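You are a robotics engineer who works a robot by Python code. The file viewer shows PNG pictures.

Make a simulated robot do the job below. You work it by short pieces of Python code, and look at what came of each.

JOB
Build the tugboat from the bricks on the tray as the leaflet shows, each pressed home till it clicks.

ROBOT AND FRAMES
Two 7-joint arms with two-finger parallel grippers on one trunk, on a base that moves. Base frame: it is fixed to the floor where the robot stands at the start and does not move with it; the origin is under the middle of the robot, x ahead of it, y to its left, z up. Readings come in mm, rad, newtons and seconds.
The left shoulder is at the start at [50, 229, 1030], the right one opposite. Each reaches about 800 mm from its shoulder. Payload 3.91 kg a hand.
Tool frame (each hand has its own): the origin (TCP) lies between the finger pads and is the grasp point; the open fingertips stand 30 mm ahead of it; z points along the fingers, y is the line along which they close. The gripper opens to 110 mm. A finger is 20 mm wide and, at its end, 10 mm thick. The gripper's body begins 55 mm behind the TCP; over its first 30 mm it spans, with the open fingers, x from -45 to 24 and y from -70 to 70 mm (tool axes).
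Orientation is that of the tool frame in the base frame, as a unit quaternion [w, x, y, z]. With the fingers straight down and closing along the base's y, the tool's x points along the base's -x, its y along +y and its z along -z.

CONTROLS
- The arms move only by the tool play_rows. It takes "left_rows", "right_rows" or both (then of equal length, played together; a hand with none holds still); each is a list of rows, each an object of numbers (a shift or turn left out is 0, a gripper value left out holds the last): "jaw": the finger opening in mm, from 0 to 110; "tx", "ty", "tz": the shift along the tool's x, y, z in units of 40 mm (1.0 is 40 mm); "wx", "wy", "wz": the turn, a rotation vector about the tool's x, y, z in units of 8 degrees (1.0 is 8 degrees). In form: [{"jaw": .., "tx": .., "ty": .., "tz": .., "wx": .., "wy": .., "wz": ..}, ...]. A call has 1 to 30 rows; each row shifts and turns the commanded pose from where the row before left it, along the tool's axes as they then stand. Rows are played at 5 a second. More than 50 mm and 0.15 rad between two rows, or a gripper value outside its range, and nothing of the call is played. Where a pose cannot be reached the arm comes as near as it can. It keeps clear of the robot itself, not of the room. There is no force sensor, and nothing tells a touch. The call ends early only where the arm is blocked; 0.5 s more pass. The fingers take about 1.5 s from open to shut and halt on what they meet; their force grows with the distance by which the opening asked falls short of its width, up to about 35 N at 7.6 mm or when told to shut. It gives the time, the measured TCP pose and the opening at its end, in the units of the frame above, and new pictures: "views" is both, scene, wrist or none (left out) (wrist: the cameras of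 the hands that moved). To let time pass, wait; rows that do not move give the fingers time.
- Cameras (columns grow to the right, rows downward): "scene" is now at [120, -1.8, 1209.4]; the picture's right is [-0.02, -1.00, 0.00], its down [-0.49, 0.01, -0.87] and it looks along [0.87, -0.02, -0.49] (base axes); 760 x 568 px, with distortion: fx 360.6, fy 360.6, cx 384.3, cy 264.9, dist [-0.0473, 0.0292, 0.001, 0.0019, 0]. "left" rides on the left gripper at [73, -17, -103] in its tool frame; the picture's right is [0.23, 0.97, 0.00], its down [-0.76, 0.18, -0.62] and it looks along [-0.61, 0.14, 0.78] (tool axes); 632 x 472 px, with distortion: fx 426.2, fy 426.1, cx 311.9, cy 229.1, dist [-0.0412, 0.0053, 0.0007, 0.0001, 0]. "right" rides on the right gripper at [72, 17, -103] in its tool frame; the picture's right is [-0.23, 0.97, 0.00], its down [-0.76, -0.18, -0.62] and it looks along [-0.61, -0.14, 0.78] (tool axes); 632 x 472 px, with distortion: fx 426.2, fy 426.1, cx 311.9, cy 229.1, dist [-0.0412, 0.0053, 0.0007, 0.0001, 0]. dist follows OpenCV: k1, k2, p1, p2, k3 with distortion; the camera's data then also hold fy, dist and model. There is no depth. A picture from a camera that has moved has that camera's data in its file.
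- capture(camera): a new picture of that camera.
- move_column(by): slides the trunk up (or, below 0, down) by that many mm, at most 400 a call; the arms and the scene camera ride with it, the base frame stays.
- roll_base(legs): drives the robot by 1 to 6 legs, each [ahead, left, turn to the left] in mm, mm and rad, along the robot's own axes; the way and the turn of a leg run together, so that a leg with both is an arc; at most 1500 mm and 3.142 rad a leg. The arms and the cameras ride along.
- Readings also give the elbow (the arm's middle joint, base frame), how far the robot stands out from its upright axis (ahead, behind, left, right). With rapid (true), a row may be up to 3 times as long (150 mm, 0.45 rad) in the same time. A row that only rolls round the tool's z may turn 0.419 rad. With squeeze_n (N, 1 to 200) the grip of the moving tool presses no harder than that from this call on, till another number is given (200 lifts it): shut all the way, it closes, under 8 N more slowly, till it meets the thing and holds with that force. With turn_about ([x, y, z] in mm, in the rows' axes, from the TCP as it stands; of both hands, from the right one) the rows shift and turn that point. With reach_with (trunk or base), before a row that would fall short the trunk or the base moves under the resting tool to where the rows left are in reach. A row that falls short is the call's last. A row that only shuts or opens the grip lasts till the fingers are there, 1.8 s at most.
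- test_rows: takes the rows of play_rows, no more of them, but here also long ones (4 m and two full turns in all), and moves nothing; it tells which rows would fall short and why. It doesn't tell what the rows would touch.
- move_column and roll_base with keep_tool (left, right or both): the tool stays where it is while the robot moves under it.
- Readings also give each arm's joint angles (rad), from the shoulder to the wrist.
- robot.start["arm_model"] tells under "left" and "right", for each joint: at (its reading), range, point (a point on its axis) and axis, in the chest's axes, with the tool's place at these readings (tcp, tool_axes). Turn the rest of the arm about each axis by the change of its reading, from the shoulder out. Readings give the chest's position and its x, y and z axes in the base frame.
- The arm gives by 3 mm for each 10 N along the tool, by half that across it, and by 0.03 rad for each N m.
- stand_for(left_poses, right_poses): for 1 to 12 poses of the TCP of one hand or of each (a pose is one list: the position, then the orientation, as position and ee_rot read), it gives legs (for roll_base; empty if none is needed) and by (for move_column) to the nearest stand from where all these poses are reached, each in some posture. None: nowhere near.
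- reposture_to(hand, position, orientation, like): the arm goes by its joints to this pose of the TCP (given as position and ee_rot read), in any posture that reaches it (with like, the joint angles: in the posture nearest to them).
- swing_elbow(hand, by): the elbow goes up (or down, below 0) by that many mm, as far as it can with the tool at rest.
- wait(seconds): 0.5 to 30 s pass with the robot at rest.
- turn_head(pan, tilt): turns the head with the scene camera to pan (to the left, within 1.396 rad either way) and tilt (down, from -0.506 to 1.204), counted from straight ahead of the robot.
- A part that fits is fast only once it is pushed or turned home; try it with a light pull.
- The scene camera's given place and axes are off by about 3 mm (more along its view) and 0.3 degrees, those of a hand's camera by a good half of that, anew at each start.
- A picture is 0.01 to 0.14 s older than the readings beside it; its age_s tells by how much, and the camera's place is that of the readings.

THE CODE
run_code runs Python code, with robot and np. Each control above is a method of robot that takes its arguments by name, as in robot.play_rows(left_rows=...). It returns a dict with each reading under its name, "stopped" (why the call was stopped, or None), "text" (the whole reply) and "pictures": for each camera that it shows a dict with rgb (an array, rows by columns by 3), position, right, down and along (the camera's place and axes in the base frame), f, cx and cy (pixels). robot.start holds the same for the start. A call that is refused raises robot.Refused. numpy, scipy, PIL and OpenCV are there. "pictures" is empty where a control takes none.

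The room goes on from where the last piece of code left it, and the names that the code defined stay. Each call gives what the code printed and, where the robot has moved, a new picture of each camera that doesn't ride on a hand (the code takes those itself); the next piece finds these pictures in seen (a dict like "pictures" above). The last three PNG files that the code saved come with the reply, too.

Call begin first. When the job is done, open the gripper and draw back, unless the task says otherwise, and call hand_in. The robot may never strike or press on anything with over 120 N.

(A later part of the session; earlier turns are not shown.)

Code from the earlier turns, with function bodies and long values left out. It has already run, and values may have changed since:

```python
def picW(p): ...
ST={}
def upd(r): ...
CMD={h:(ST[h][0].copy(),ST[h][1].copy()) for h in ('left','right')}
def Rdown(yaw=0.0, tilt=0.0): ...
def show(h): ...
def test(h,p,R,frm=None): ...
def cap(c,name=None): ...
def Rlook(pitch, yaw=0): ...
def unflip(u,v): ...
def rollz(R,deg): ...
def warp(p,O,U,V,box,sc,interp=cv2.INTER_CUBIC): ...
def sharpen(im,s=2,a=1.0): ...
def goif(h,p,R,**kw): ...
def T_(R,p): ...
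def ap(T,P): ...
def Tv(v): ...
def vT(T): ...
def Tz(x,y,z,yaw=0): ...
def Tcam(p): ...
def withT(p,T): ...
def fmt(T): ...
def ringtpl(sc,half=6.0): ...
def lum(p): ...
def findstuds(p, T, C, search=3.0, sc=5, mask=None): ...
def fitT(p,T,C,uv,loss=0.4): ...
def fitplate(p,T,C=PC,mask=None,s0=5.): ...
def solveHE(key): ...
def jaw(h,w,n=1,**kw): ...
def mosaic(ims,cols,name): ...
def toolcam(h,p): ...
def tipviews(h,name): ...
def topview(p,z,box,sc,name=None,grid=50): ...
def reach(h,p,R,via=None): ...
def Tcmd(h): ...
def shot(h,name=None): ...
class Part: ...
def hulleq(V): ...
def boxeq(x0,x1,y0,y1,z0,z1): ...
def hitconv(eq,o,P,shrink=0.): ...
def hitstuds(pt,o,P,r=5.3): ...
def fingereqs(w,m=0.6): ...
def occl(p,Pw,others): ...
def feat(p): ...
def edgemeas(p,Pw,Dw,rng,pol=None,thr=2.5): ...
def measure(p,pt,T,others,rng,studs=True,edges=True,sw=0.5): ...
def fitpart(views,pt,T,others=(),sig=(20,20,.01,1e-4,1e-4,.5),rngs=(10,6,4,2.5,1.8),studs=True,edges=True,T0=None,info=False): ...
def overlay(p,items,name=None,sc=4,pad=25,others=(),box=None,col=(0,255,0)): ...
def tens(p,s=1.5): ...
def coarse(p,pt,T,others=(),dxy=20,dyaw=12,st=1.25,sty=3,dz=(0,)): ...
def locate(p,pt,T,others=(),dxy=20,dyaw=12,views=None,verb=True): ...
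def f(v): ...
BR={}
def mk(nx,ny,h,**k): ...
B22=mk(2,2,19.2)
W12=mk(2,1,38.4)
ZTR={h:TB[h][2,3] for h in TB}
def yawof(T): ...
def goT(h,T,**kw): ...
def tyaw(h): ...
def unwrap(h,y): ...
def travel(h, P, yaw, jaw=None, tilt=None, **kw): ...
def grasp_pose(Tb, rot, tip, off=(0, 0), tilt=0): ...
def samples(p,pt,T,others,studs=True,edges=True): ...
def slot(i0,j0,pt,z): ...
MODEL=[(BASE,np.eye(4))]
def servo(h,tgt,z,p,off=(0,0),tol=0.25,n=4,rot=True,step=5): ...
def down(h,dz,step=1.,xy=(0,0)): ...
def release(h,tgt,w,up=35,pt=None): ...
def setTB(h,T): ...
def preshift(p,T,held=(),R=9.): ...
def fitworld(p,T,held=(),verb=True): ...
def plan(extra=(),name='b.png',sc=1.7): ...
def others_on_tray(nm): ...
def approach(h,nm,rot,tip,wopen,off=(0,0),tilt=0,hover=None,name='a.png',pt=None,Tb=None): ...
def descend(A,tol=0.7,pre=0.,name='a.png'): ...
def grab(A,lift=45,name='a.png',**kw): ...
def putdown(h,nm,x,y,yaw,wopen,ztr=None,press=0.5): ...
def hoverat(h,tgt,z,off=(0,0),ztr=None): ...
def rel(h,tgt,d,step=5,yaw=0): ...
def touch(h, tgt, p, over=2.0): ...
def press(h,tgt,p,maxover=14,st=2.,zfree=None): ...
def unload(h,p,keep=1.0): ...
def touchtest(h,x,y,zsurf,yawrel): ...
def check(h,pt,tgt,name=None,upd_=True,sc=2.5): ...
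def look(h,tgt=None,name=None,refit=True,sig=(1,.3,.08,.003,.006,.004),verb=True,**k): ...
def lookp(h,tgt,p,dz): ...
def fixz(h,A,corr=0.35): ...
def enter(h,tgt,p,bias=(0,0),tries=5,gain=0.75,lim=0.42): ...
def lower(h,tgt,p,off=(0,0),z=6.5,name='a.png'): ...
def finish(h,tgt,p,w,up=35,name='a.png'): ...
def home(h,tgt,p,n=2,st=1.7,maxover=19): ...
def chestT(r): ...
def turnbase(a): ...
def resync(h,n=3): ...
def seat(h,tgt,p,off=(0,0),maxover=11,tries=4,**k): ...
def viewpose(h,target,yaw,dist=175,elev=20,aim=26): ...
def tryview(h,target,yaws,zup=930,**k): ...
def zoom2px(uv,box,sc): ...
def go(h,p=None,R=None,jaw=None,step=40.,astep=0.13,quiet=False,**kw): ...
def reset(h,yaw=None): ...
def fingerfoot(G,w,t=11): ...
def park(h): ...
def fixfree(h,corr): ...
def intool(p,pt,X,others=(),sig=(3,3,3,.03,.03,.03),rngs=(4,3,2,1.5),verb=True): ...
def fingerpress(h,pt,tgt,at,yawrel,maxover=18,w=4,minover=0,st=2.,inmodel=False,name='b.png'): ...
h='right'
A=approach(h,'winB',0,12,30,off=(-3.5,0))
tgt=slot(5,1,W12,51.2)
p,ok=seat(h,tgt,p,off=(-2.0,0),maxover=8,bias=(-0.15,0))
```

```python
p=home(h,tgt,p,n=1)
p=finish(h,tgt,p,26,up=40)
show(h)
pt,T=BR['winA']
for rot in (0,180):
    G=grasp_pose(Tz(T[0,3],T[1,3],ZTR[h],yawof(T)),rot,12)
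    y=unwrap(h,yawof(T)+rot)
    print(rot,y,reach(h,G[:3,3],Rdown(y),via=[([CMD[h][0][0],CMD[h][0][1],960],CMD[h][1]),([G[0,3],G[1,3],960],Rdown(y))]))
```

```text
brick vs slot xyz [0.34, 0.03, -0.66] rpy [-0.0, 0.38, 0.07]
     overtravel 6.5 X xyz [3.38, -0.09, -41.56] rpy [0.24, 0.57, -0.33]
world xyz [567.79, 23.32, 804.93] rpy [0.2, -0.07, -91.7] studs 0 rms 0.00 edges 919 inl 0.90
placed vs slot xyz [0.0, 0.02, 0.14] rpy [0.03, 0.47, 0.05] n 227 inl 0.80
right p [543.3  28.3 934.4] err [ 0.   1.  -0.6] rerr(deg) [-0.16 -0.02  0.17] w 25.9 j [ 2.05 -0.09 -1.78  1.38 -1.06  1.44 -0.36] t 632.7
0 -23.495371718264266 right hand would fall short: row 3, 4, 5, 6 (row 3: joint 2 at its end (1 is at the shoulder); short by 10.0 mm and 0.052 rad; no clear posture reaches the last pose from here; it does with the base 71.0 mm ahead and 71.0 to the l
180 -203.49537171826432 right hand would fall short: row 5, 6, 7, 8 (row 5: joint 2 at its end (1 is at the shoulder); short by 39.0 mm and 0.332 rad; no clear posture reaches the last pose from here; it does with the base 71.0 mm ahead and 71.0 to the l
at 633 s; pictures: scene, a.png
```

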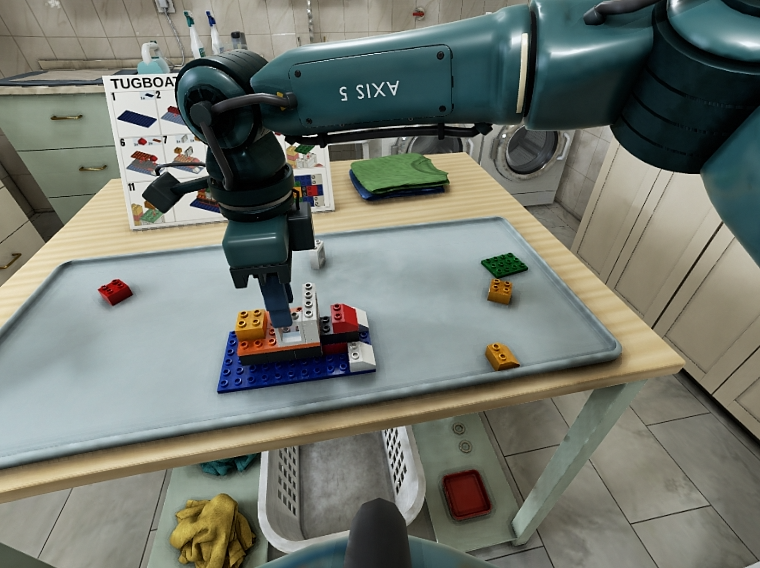

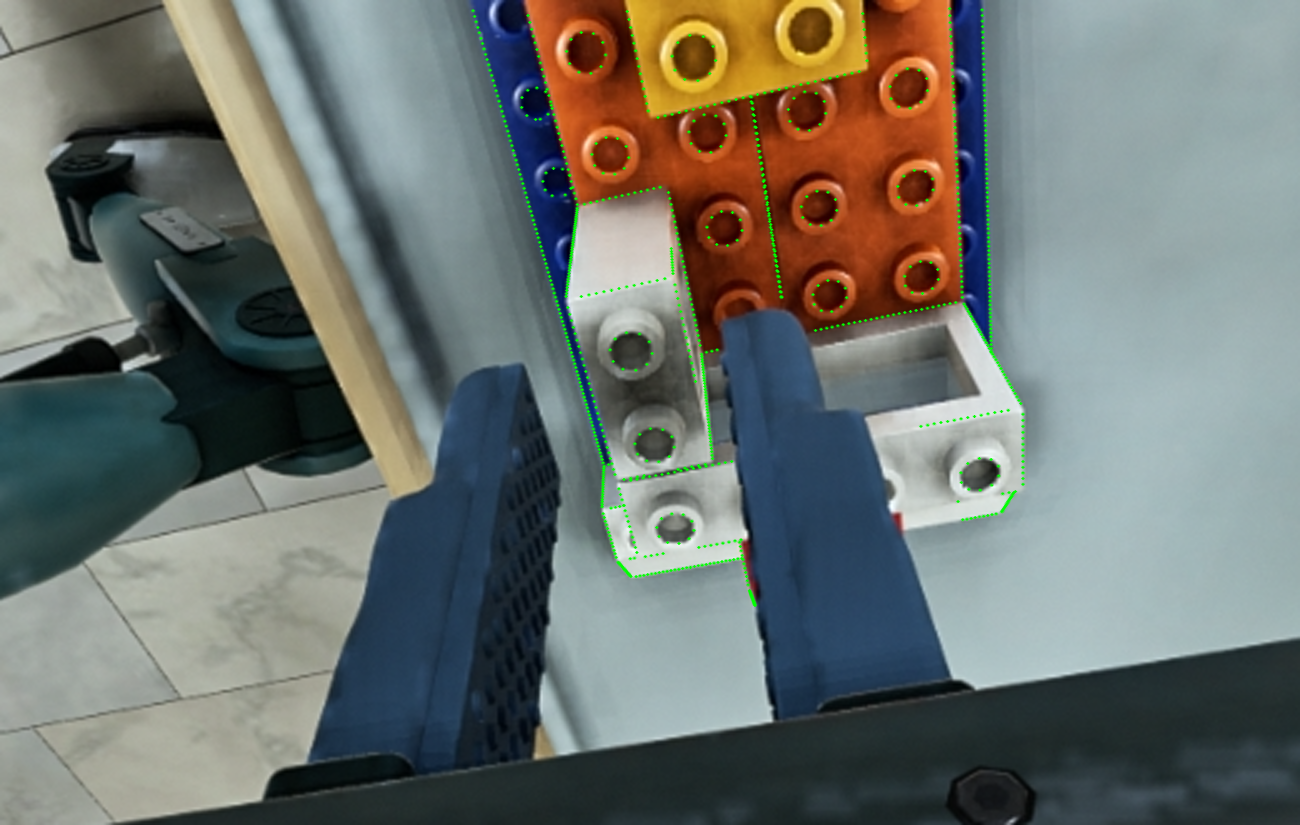

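```python
park('right')
h='left'
reset(h); go(h,None,Rdown(tyaw(h)))
A=approach(h,'winA',0,12,30,off=(3.5,0))
```

```text
right p [ 409.6 -351.7  961. ] err [-0.1  0.5  1. ] rerr(deg) [-0.14  0.29  0.29] w 25.9 j [ 2.19  1.22 -1.78  2.15 -1.19  1.77 -1.42] t 636.1
left p [498.3 328.9 961.8] err [ 1.2 -1.1 -0.2] rerr(deg) [-0.26 -0.01  0.  ] w 75.6 j [ 1.74  1.6  -1.24  2.16 -1.27  1.99 -1.61] t 636.6
left p [766.7 -13.1 942.7] err [ 3.2  2.2 -5.3] rerr(deg) [0.01 0.11 0.18] w 30.1 j [ 1.74  0.09 -1.49  0.58 -1.55  1.77 -2.85] t 639.3
high  xyz [758.69, -13.62, 805.3] rpy [0.0, -0.0, -23.86] 207 0.86
hover xyz [757.27, -11.46, 807.27] rpy [0.0, 0.0, -23.91] 239 0.88
at 641 s; pictures: scene, a.png
```

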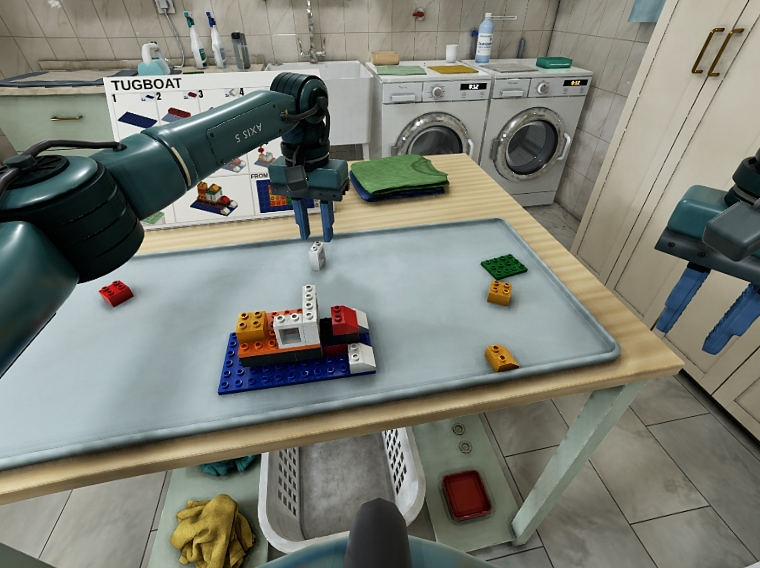

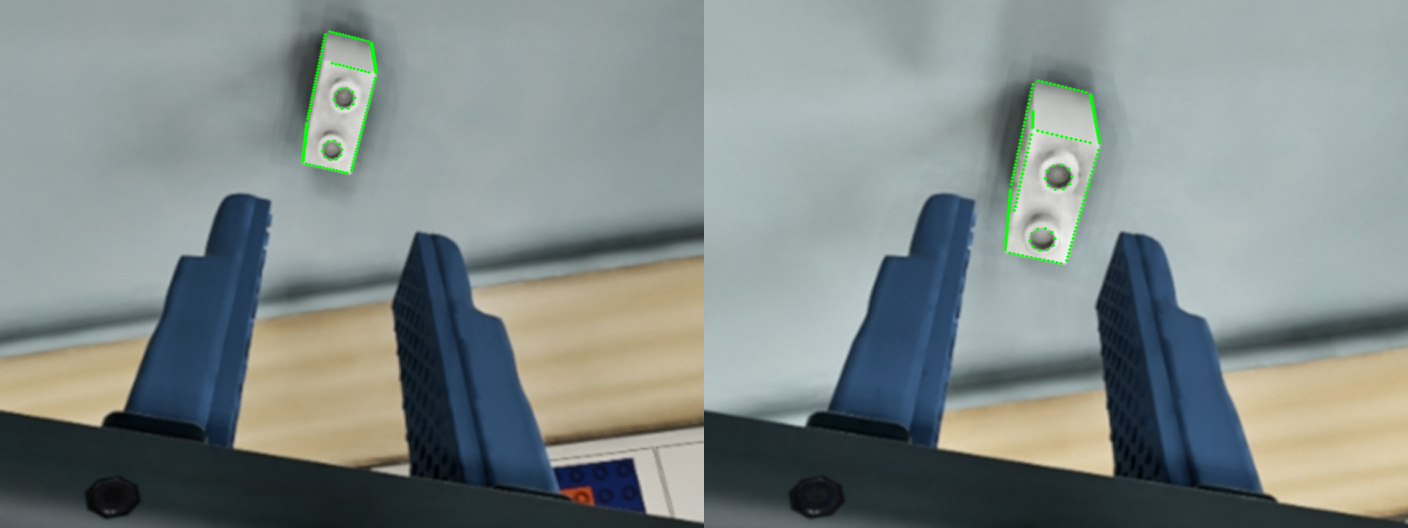

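```python
show(h)
if A and descend(A):
    grab(A,lift=60,name='a.png'); fixfree(h,0.3)
show(h)
```

```text
left p [765.2 -15.7 888.4] err [ 3.3 -0.6 -3.7] rerr(deg) [-0.01 -0.11  0.17] w 30.1 j [ 1.65  0.14 -1.51  0.7  -1.57  1.67 -2.79] t 640.8
grasp err xyz [1.5, -0.71, 0.35] rpy [-0.0, 0.0, -0.36] 238 0.89
grasp err xyz [-0.25, 0.07, 0.03] rpy [0.0, 0.0, 0.08] 236 0.86
width 14.8
in hand xyz [-3.89, 0.37, -42.16] rpy [0.13, 0.38, -0.54] n 150 inl 0.87
width 14.8
held xyz [-4.07, 0.33, -41.86] rpy [0.13, 0.38, -0.54]
left p [764.1 -12.8 908.1] err [ 2.   0.1 -1.5] rerr(deg) [-0.01 -0.11 -0.03] w 14.8 j [ 1.68  0.14 -1.5   0.69 -1.56  1.71 -2.81] t 646.7
at 647 s; pictures: scene, a.png
```

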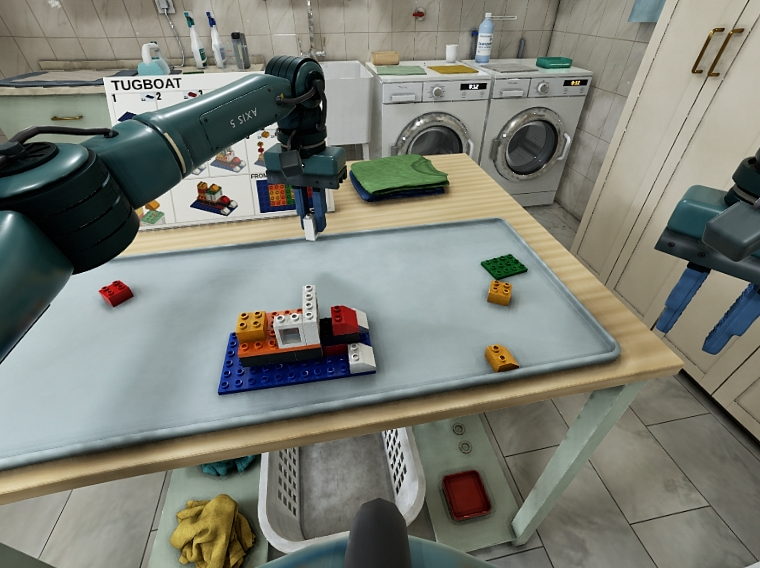

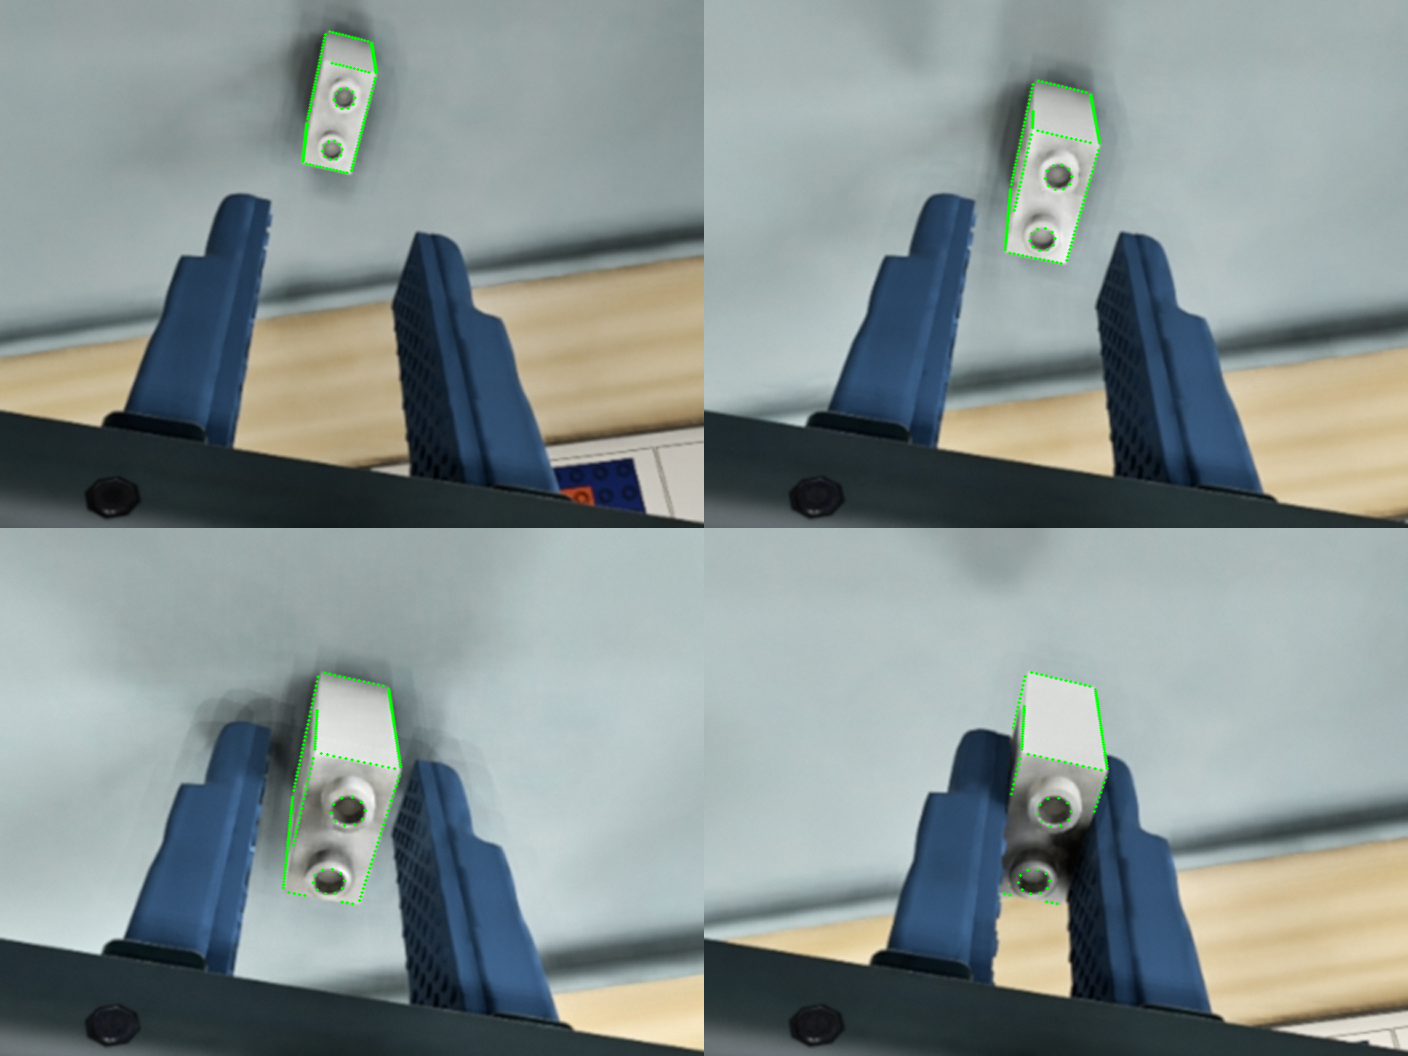

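```python
tgt=slot(5,4,W12,51.2)@Tz(0,0,0,180); print(fmt(tgt))
p=hoverat(h,tgt,49,off=(2.2,0))
```

```text
xyz [0.0, 24.0, 51.2] rpy [0.0, 0.0, 180.0]
left p [594.6  27.7 954.6] err [ 2.6 -0.5 -2.8] rerr(deg) [ 0.25 -0.05  0.02] w 14.8 j [ 1.83  0.58 -1.5   1.71 -1.33  1.75 -0.23] t 651.3
brick vs slot xyz [-0.64, -2.91, 56.79] rpy [0.41, -0.01, -0.14]
world xyz [566.26, 24.58, 806.75] rpy [0.28, -0.33, -91.52] studs 3 rms 0.09 edges 925 inl 0.81
in hand xyz [-4.04, 0.21, -41.87] rpy [0.06, 0.29, -0.67] n 154 inl 0.93
brick vs slot xyz [1.88, 0.57, 47.44] rpy [0.34, -0.04, -0.34]
at 652 s; pictures: scene, a.png
```

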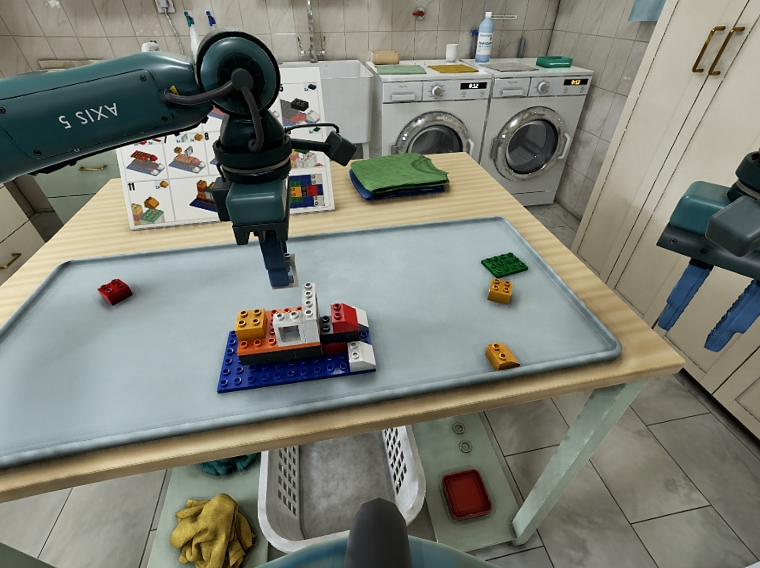

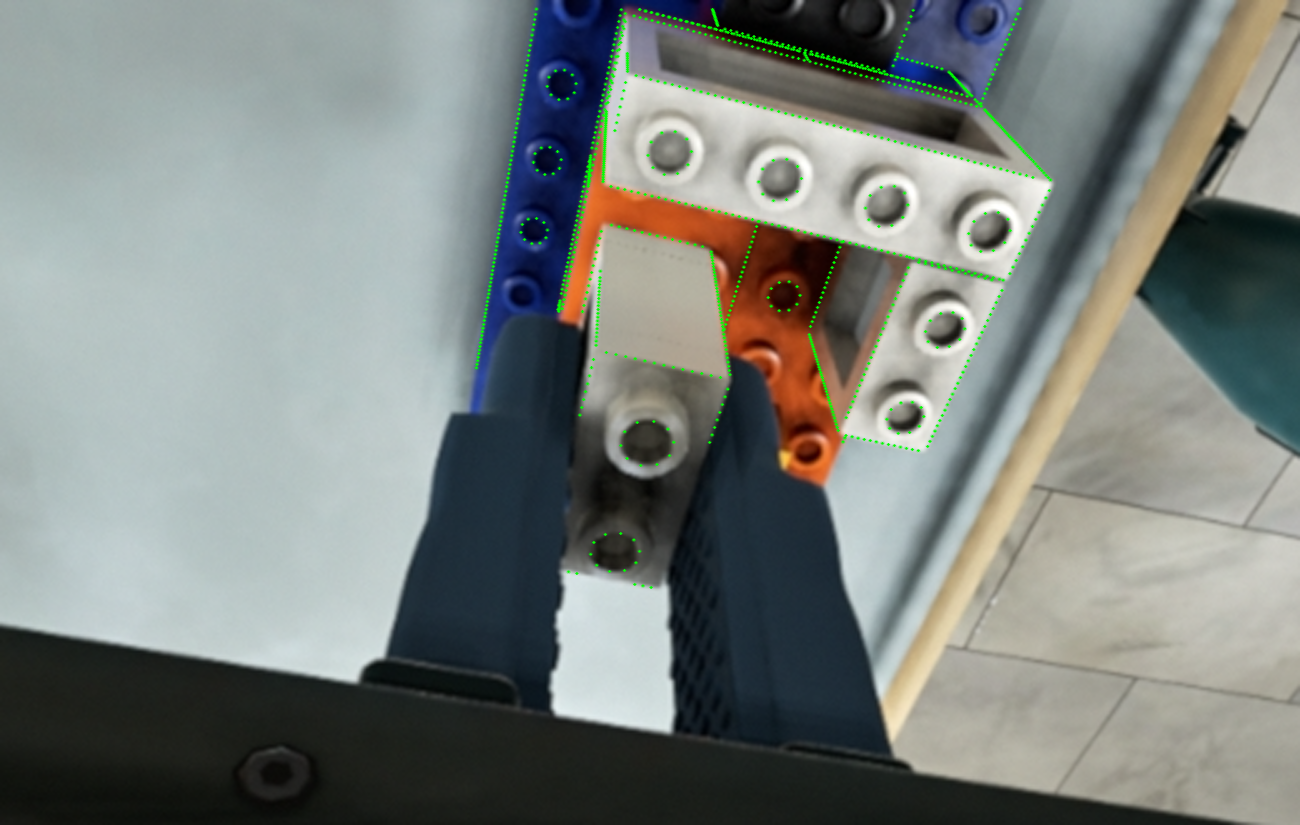

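```python
p,ok=seat(h,tgt,p,off=(2.0,0),maxover=8,bias=(0.15,0)); print(ok)
```

```text
world xyz [565.72, 24.71, 807.66] rpy [0.35, -0.32, -91.71] studs 3 rms 0.10 edges 1029 inl 0.87
in hand xyz [-4.09, 0.15, -41.86] rpy [-0.0, 0.13, -0.78] n 113 inl 0.68
brick vs slot xyz [2.16, -0.5, 5.57] rpy [0.35, -0.2, 0.08]
brick vs slot xyz [0.63, -1.18, 6.44] rpy [0.31, -0.08, 0.11]
brick vs slot xyz [-0.18, 0.51, 6.12] rpy [0.35, -0.19, 0.1]
brick vs slot xyz [0.31, 0.19, 6.14] rpy [0.39, -0.22, 0.11]
 touch: brick vs slot xyz [0.12, -0.21, 3.16] rpy [0.43, -0.13, 0.05]
entered
brick vs slot xyz [0.1, -0.26, 2.83] rpy [0.23, -0.27, 0.0]
     overtravel 2.4 X xyz [-4.05, 0.04, -41.64] rpy [-0.04, -0.01, -0.7]
brick vs slot xyz [0.11, -0.45, 1.43] rpy [0.12, -0.39, 0.15]
     overtravel 2.5 X xyz [-4.05, -0.17, -41.26] rpy [-0.02, -0.17, -0.58]
brick vs slot xyz [0.1, -0.41, 0.03] rpy [0.04, 0.16, 0.13]
     overtravel 3.6 X xyz [-4.05, -0.12, -41.79] rpy [-0.03, 0.33, -0.61]
down True
brick vs slot xyz [0.1, -0.43, 0.08] rpy [-0.02, 0.14, 0.15]
     overtravel 5.3 X xyz [-4.05, -0.13, -41.76] rpy [-0.0, 0.32, -0.59]
brick vs slot xyz [0.1, -0.37, 0.04] rpy [-0.16, 0.12, 0.11]
     overtravel 6.8 X xyz [-4.05, -0.13, -41.65] rpy [-0.0, 0.26, -0.6]
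True
at 661 s; pictures: scene, a.png, b.png
```

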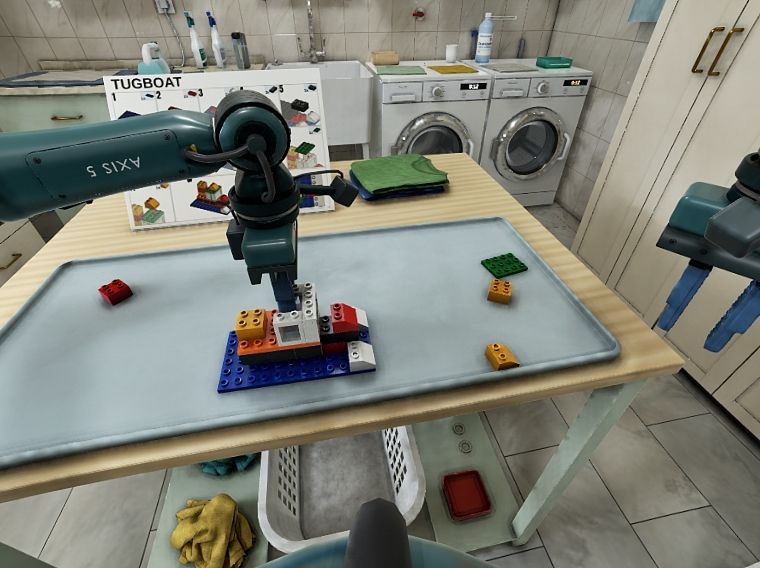

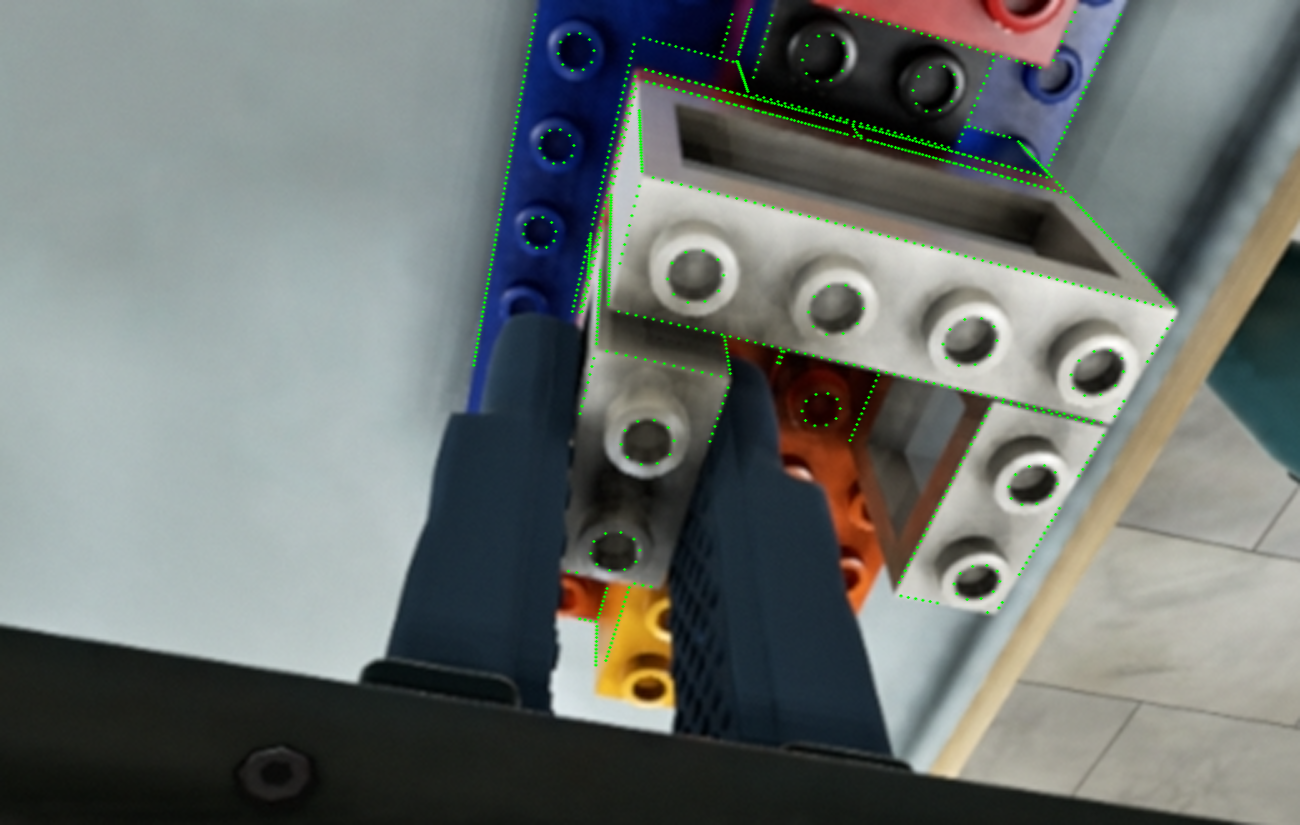

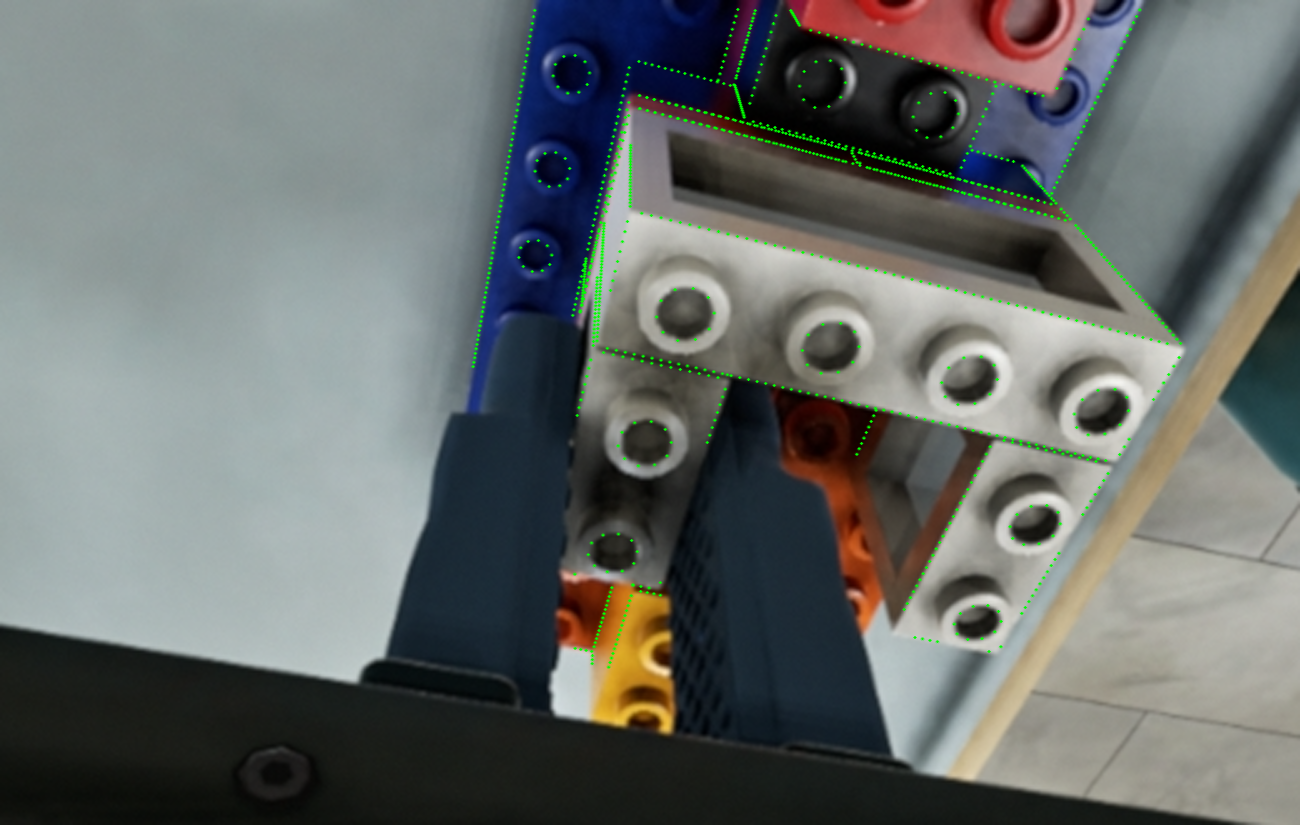

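```python
p=finish(h,tgt,p,26,up=45,name='b.png')
go(h,[CMD[h][0][0],CMD[h][0][1],962],step=15)
resync(h,2)
print(len(MODEL))
A=approach(h,'red22',0,7.5,44)
```

```text
world xyz [564.36, 25.07, 806.21] rpy [-0.04, -0.17, -91.57] studs 3 rms 0.09 edges 1259 inl 0.83
placed vs slot xyz [0.0, -0.02, 0.22] rpy [0.02, 0.25, -0.03] n 186 inl 0.63
left p [592.7  28.3 960.1] err [ 3.5 -0.7 -1.9] rerr(deg) [ 0.09 -0.07  0.16] w 26.0 j [ 1.84  0.58 -1.5   1.72 -1.32  1.75 -0.22] t 665.1
resync left [ 3.8  0.1 -2.3]
16
left p [737.5 305.6 949.1] err [ 0.1 -3.1  1.1] rerr(deg) [ 0.16 -0.04  0.13] w 43.6 j [ 1.77  0.94 -1.5   1.17 -1.56  1.83 -1.92] t 667.8
high  xyz [736.05, 310.11, 805.3] rpy [0.0, -0.0, 45.37] 257 0.86
hover xyz [738.12, 308.9, 803.25] rpy [0.0, 0.0, 45.22] 254 0.97
at 670 s; pictures: scene, b.png, a.png
```

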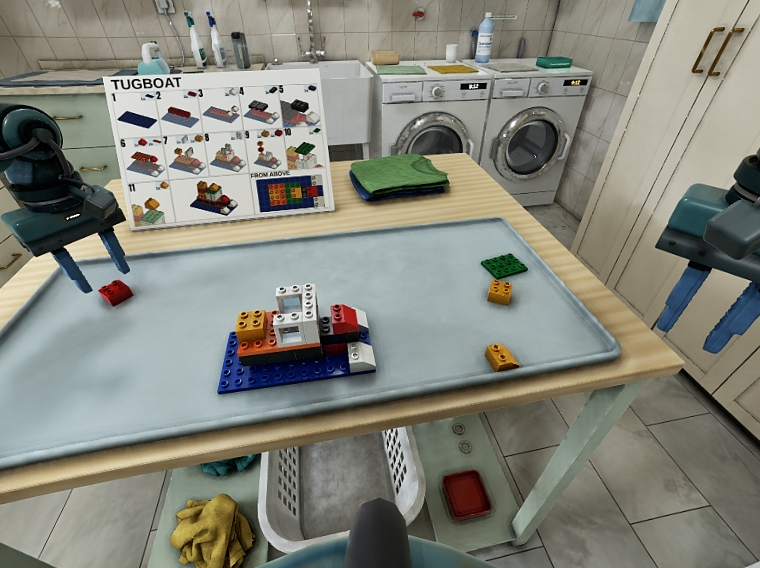

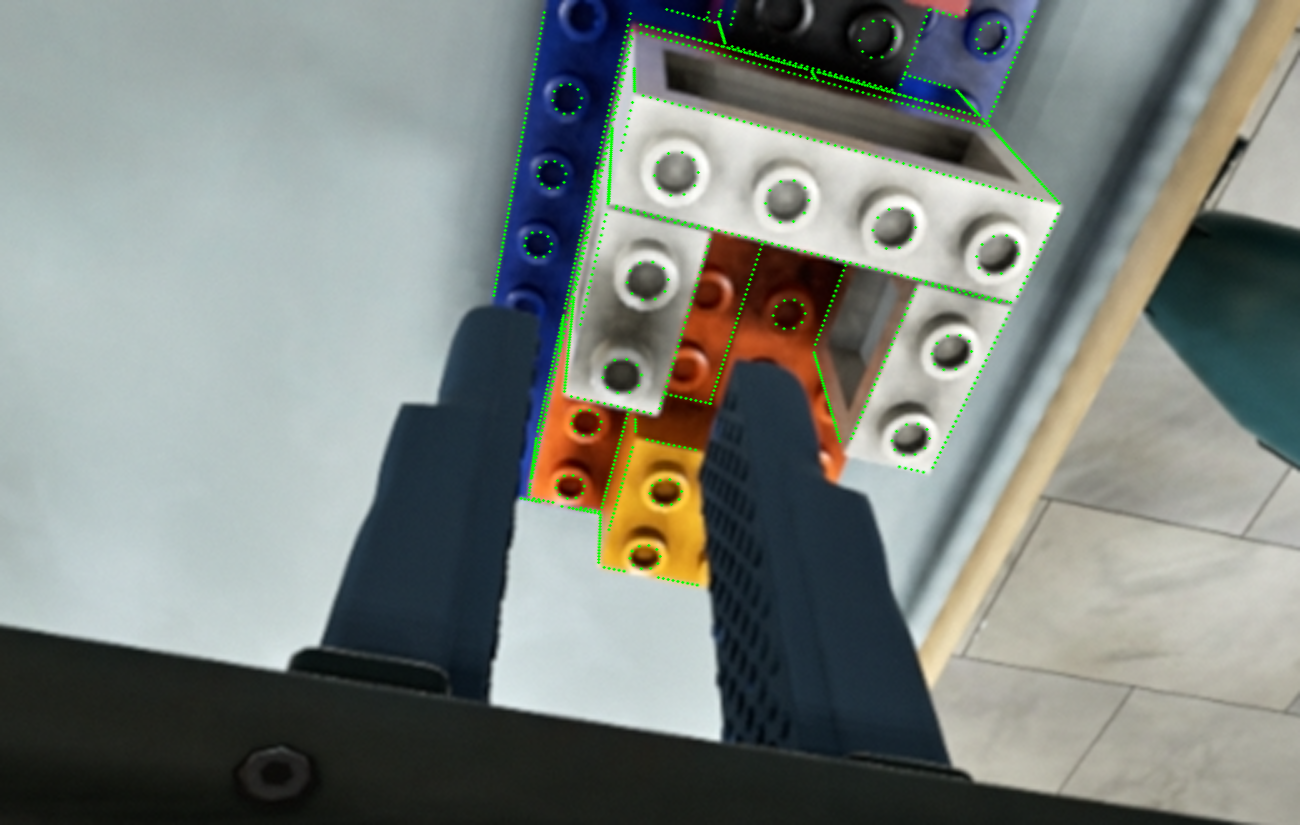

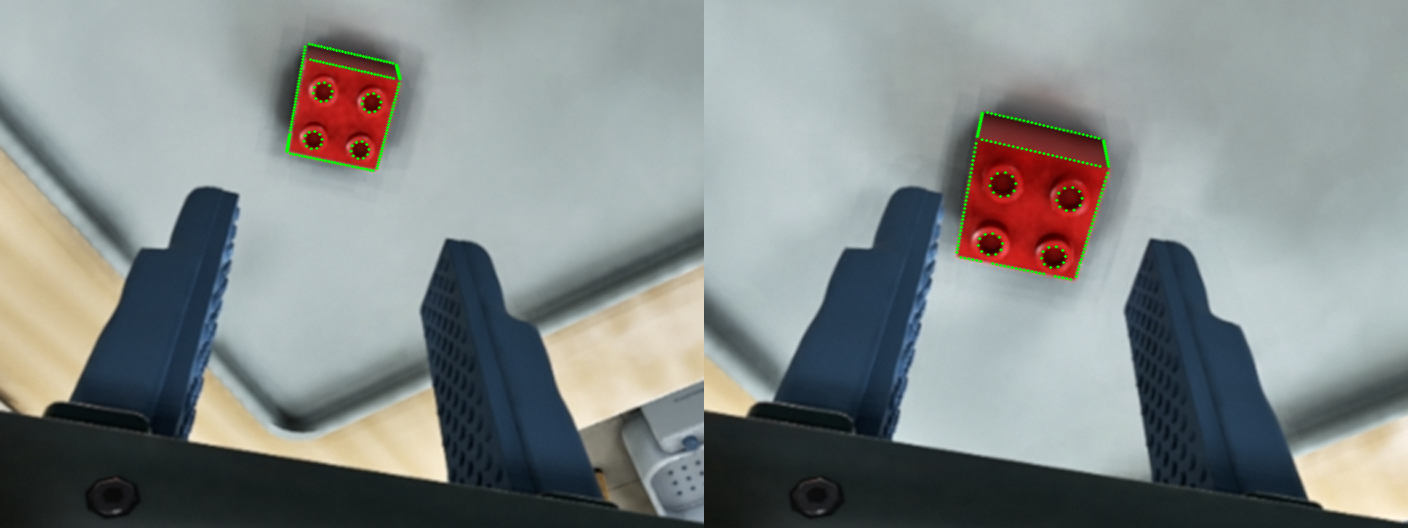

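```python
if A and descend(A):
    grab(A,lift=60,name='b.png'); fixfree(h,0.2)
    if ST[h+'_w']>25:
        tgt=slot(2,2,B22,70.4)@Tz(0,0,0,180); print(fmt(tgt))
        p=hoverat(h,tgt,14)
```

```text
grasp err xyz [0.29, 0.18, 0.46] rpy [-0.0, 0.0, -0.24] 246 0.84
width 30.4
in hand xyz [0.82, 0.26, -37.18] rpy [-0.06, 0.11, -0.25] n 184 inl 0.97
width 30.5
held xyz [0.7, 0.23, -36.98] rpy [-0.06, 0.11, -0.25]
xyz [-48.0, 0.0, 70.4] rpy [0.0, 0.0, 180.0]
left p [563.1  72.5 951. ] err [-2.8  0.1 -0.3] rerr(deg) [-0.02  0.16  0.06] w 30.5 j [ 1.85  0.74 -1.5   1.91 -1.28  1.75 -0.2 ] t 678.1
brick vs slot xyz [-0.02, 6.48, 38.79] rpy [-0.07, -0.18, -0.04]
world xyz [569.63, 25.89, 806.24] rpy [0.07, -0.11, -91.45] studs 1 rms 0.09 edges 602 inl 0.92
in hand xyz [0.53, 0.33, -36.97] rpy [-0.01, 0.21, -0.31] n 181 inl 0.90
brick vs slot xyz [-1.64, -1.4, 13.16] rpy [0.06, 0.1, -0.18]
at 680 s; pictures: scene, b.png, a.png
```

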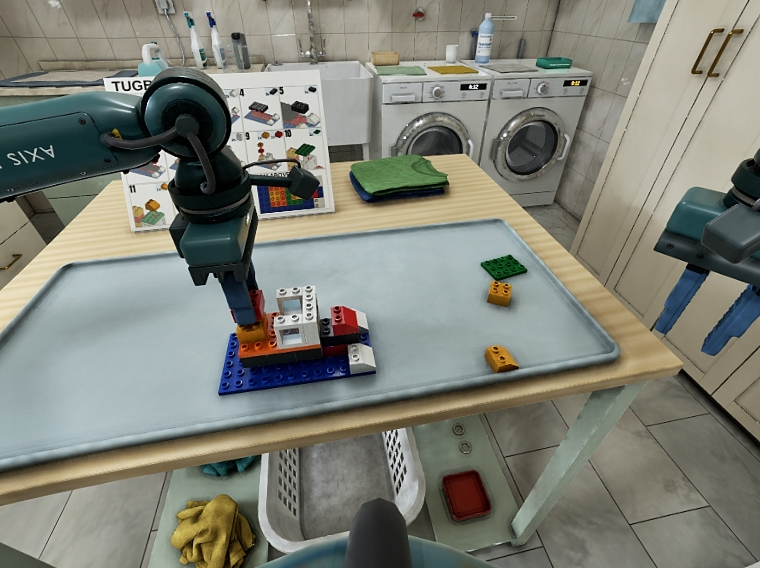

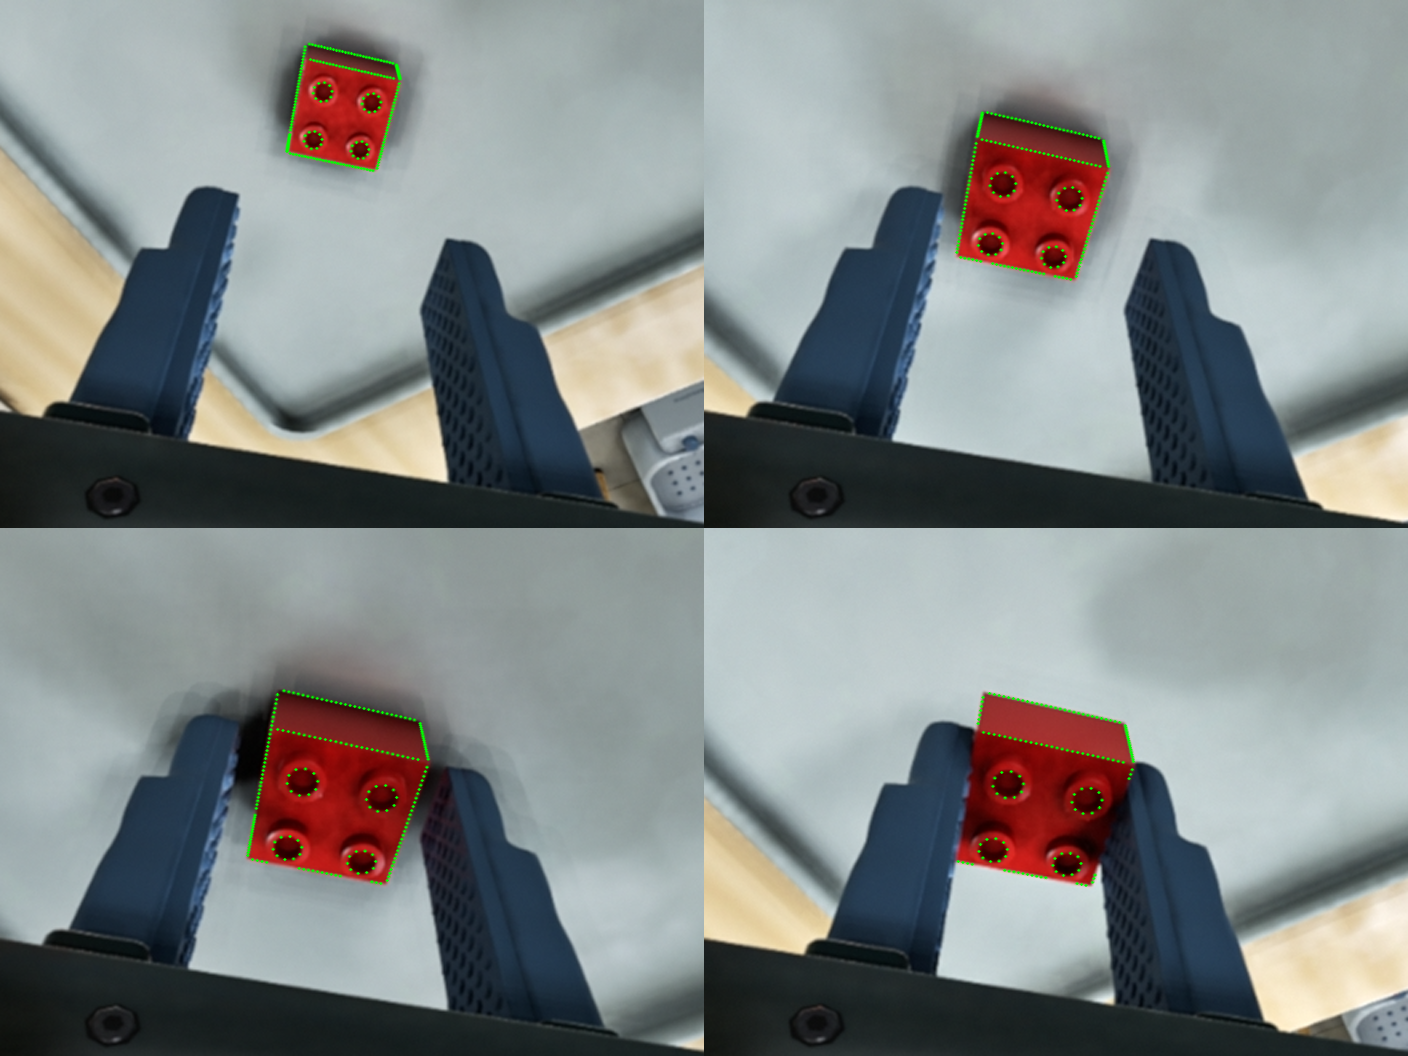

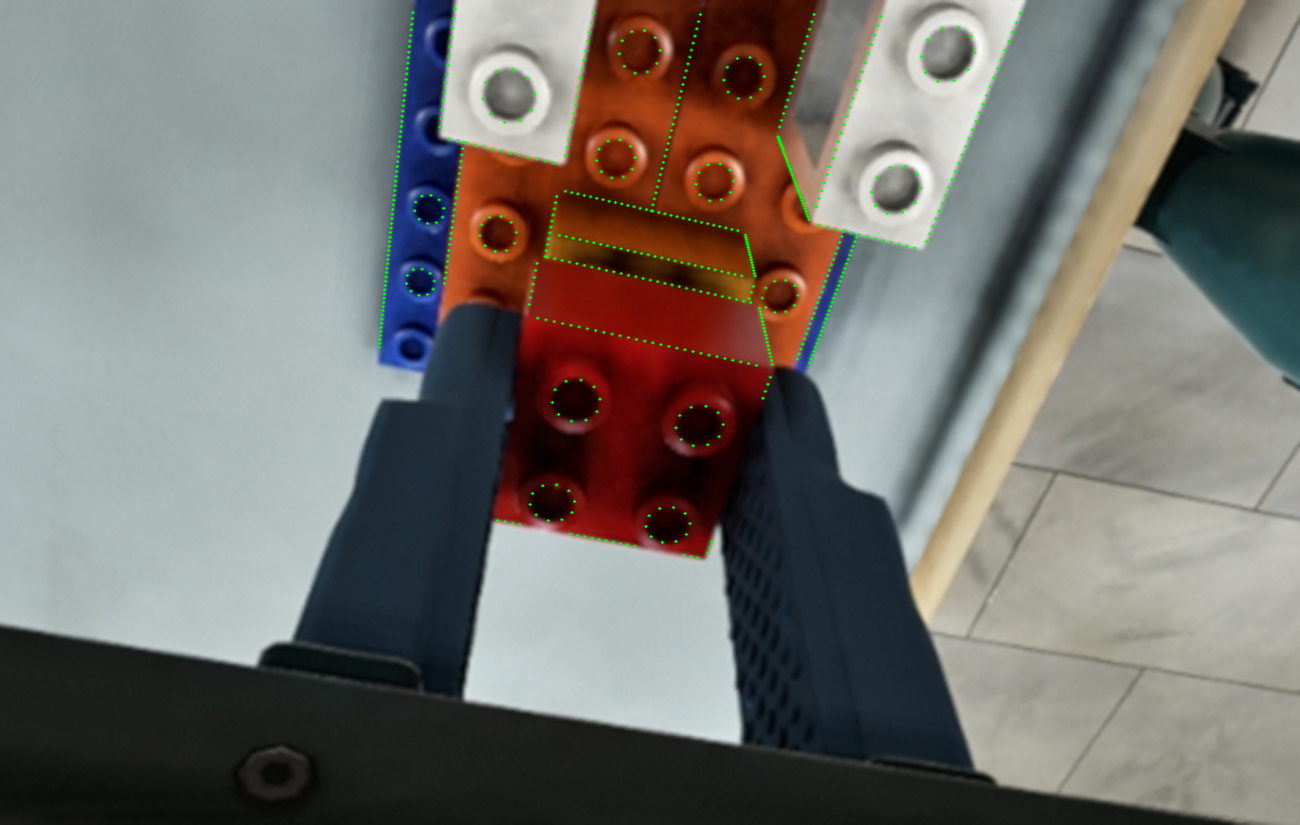

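```python
p,ok=seat(h,tgt,p,maxover=10); print(ok)
```

```text
world xyz [569.29, 26.25, 804.58] rpy [0.07, -0.13, -91.71] studs 0 rms 0.00 edges 601 inl 0.92
in hand xyz [0.5, 0.35, -36.95] rpy [0.04, 0.26, -0.35] n 178 inl 0.90
brick vs slot xyz [-0.42, -0.1, 8.21] rpy [0.1, 0.13, 0.22]
brick vs slot xyz [-0.42, -0.19, 5.9] rpy [0.08, 0.19, 0.25]
 touch: brick vs slot xyz [0.24, -0.49, 2.92] rpy [0.04, 0.17, 0.3]
entered
brick vs slot xyz [0.21, -0.49, 2.95] rpy [0.03, 0.2, 0.32]
     overtravel 2.8 X xyz [0.51, 0.24, -36.9] rpy [-0.02, 0.2, -0.31]
brick vs slot xyz [0.2, -0.5, 2.95] rpy [0.03, 0.22, 0.33]
     overtravel 4.8 X xyz [0.51, 0.23, -36.9] rpy [-0.02, 0.2, -0.3]
brick vs slot xyz [0.2, -0.49, 2.95] rpy [0.02, 0.23, 0.35]
     overtravel 6.8 X xyz [0.51, 0.22, -36.9] rpy [-0.02, 0.16, -0.3]
brick vs slot xyz [0.16, -0.39, 2.93] rpy [-0.12, 0.17, 0.37]
     overtravel 8.8 X xyz [0.52, 0.22, -36.9] rpy [-0.02, 0.15, -0.29]
brick vs slot xyz [0.16, -0.4, 2.9] rpy [-0.02, 0.22, 0.37]
     overtravel 10.8 X xyz [0.52, 0.18, -36.89] rpy [-0.03, 0.17, -0.28]
down False
False
at 686 s; pictures: scene, a.png, b.png
```

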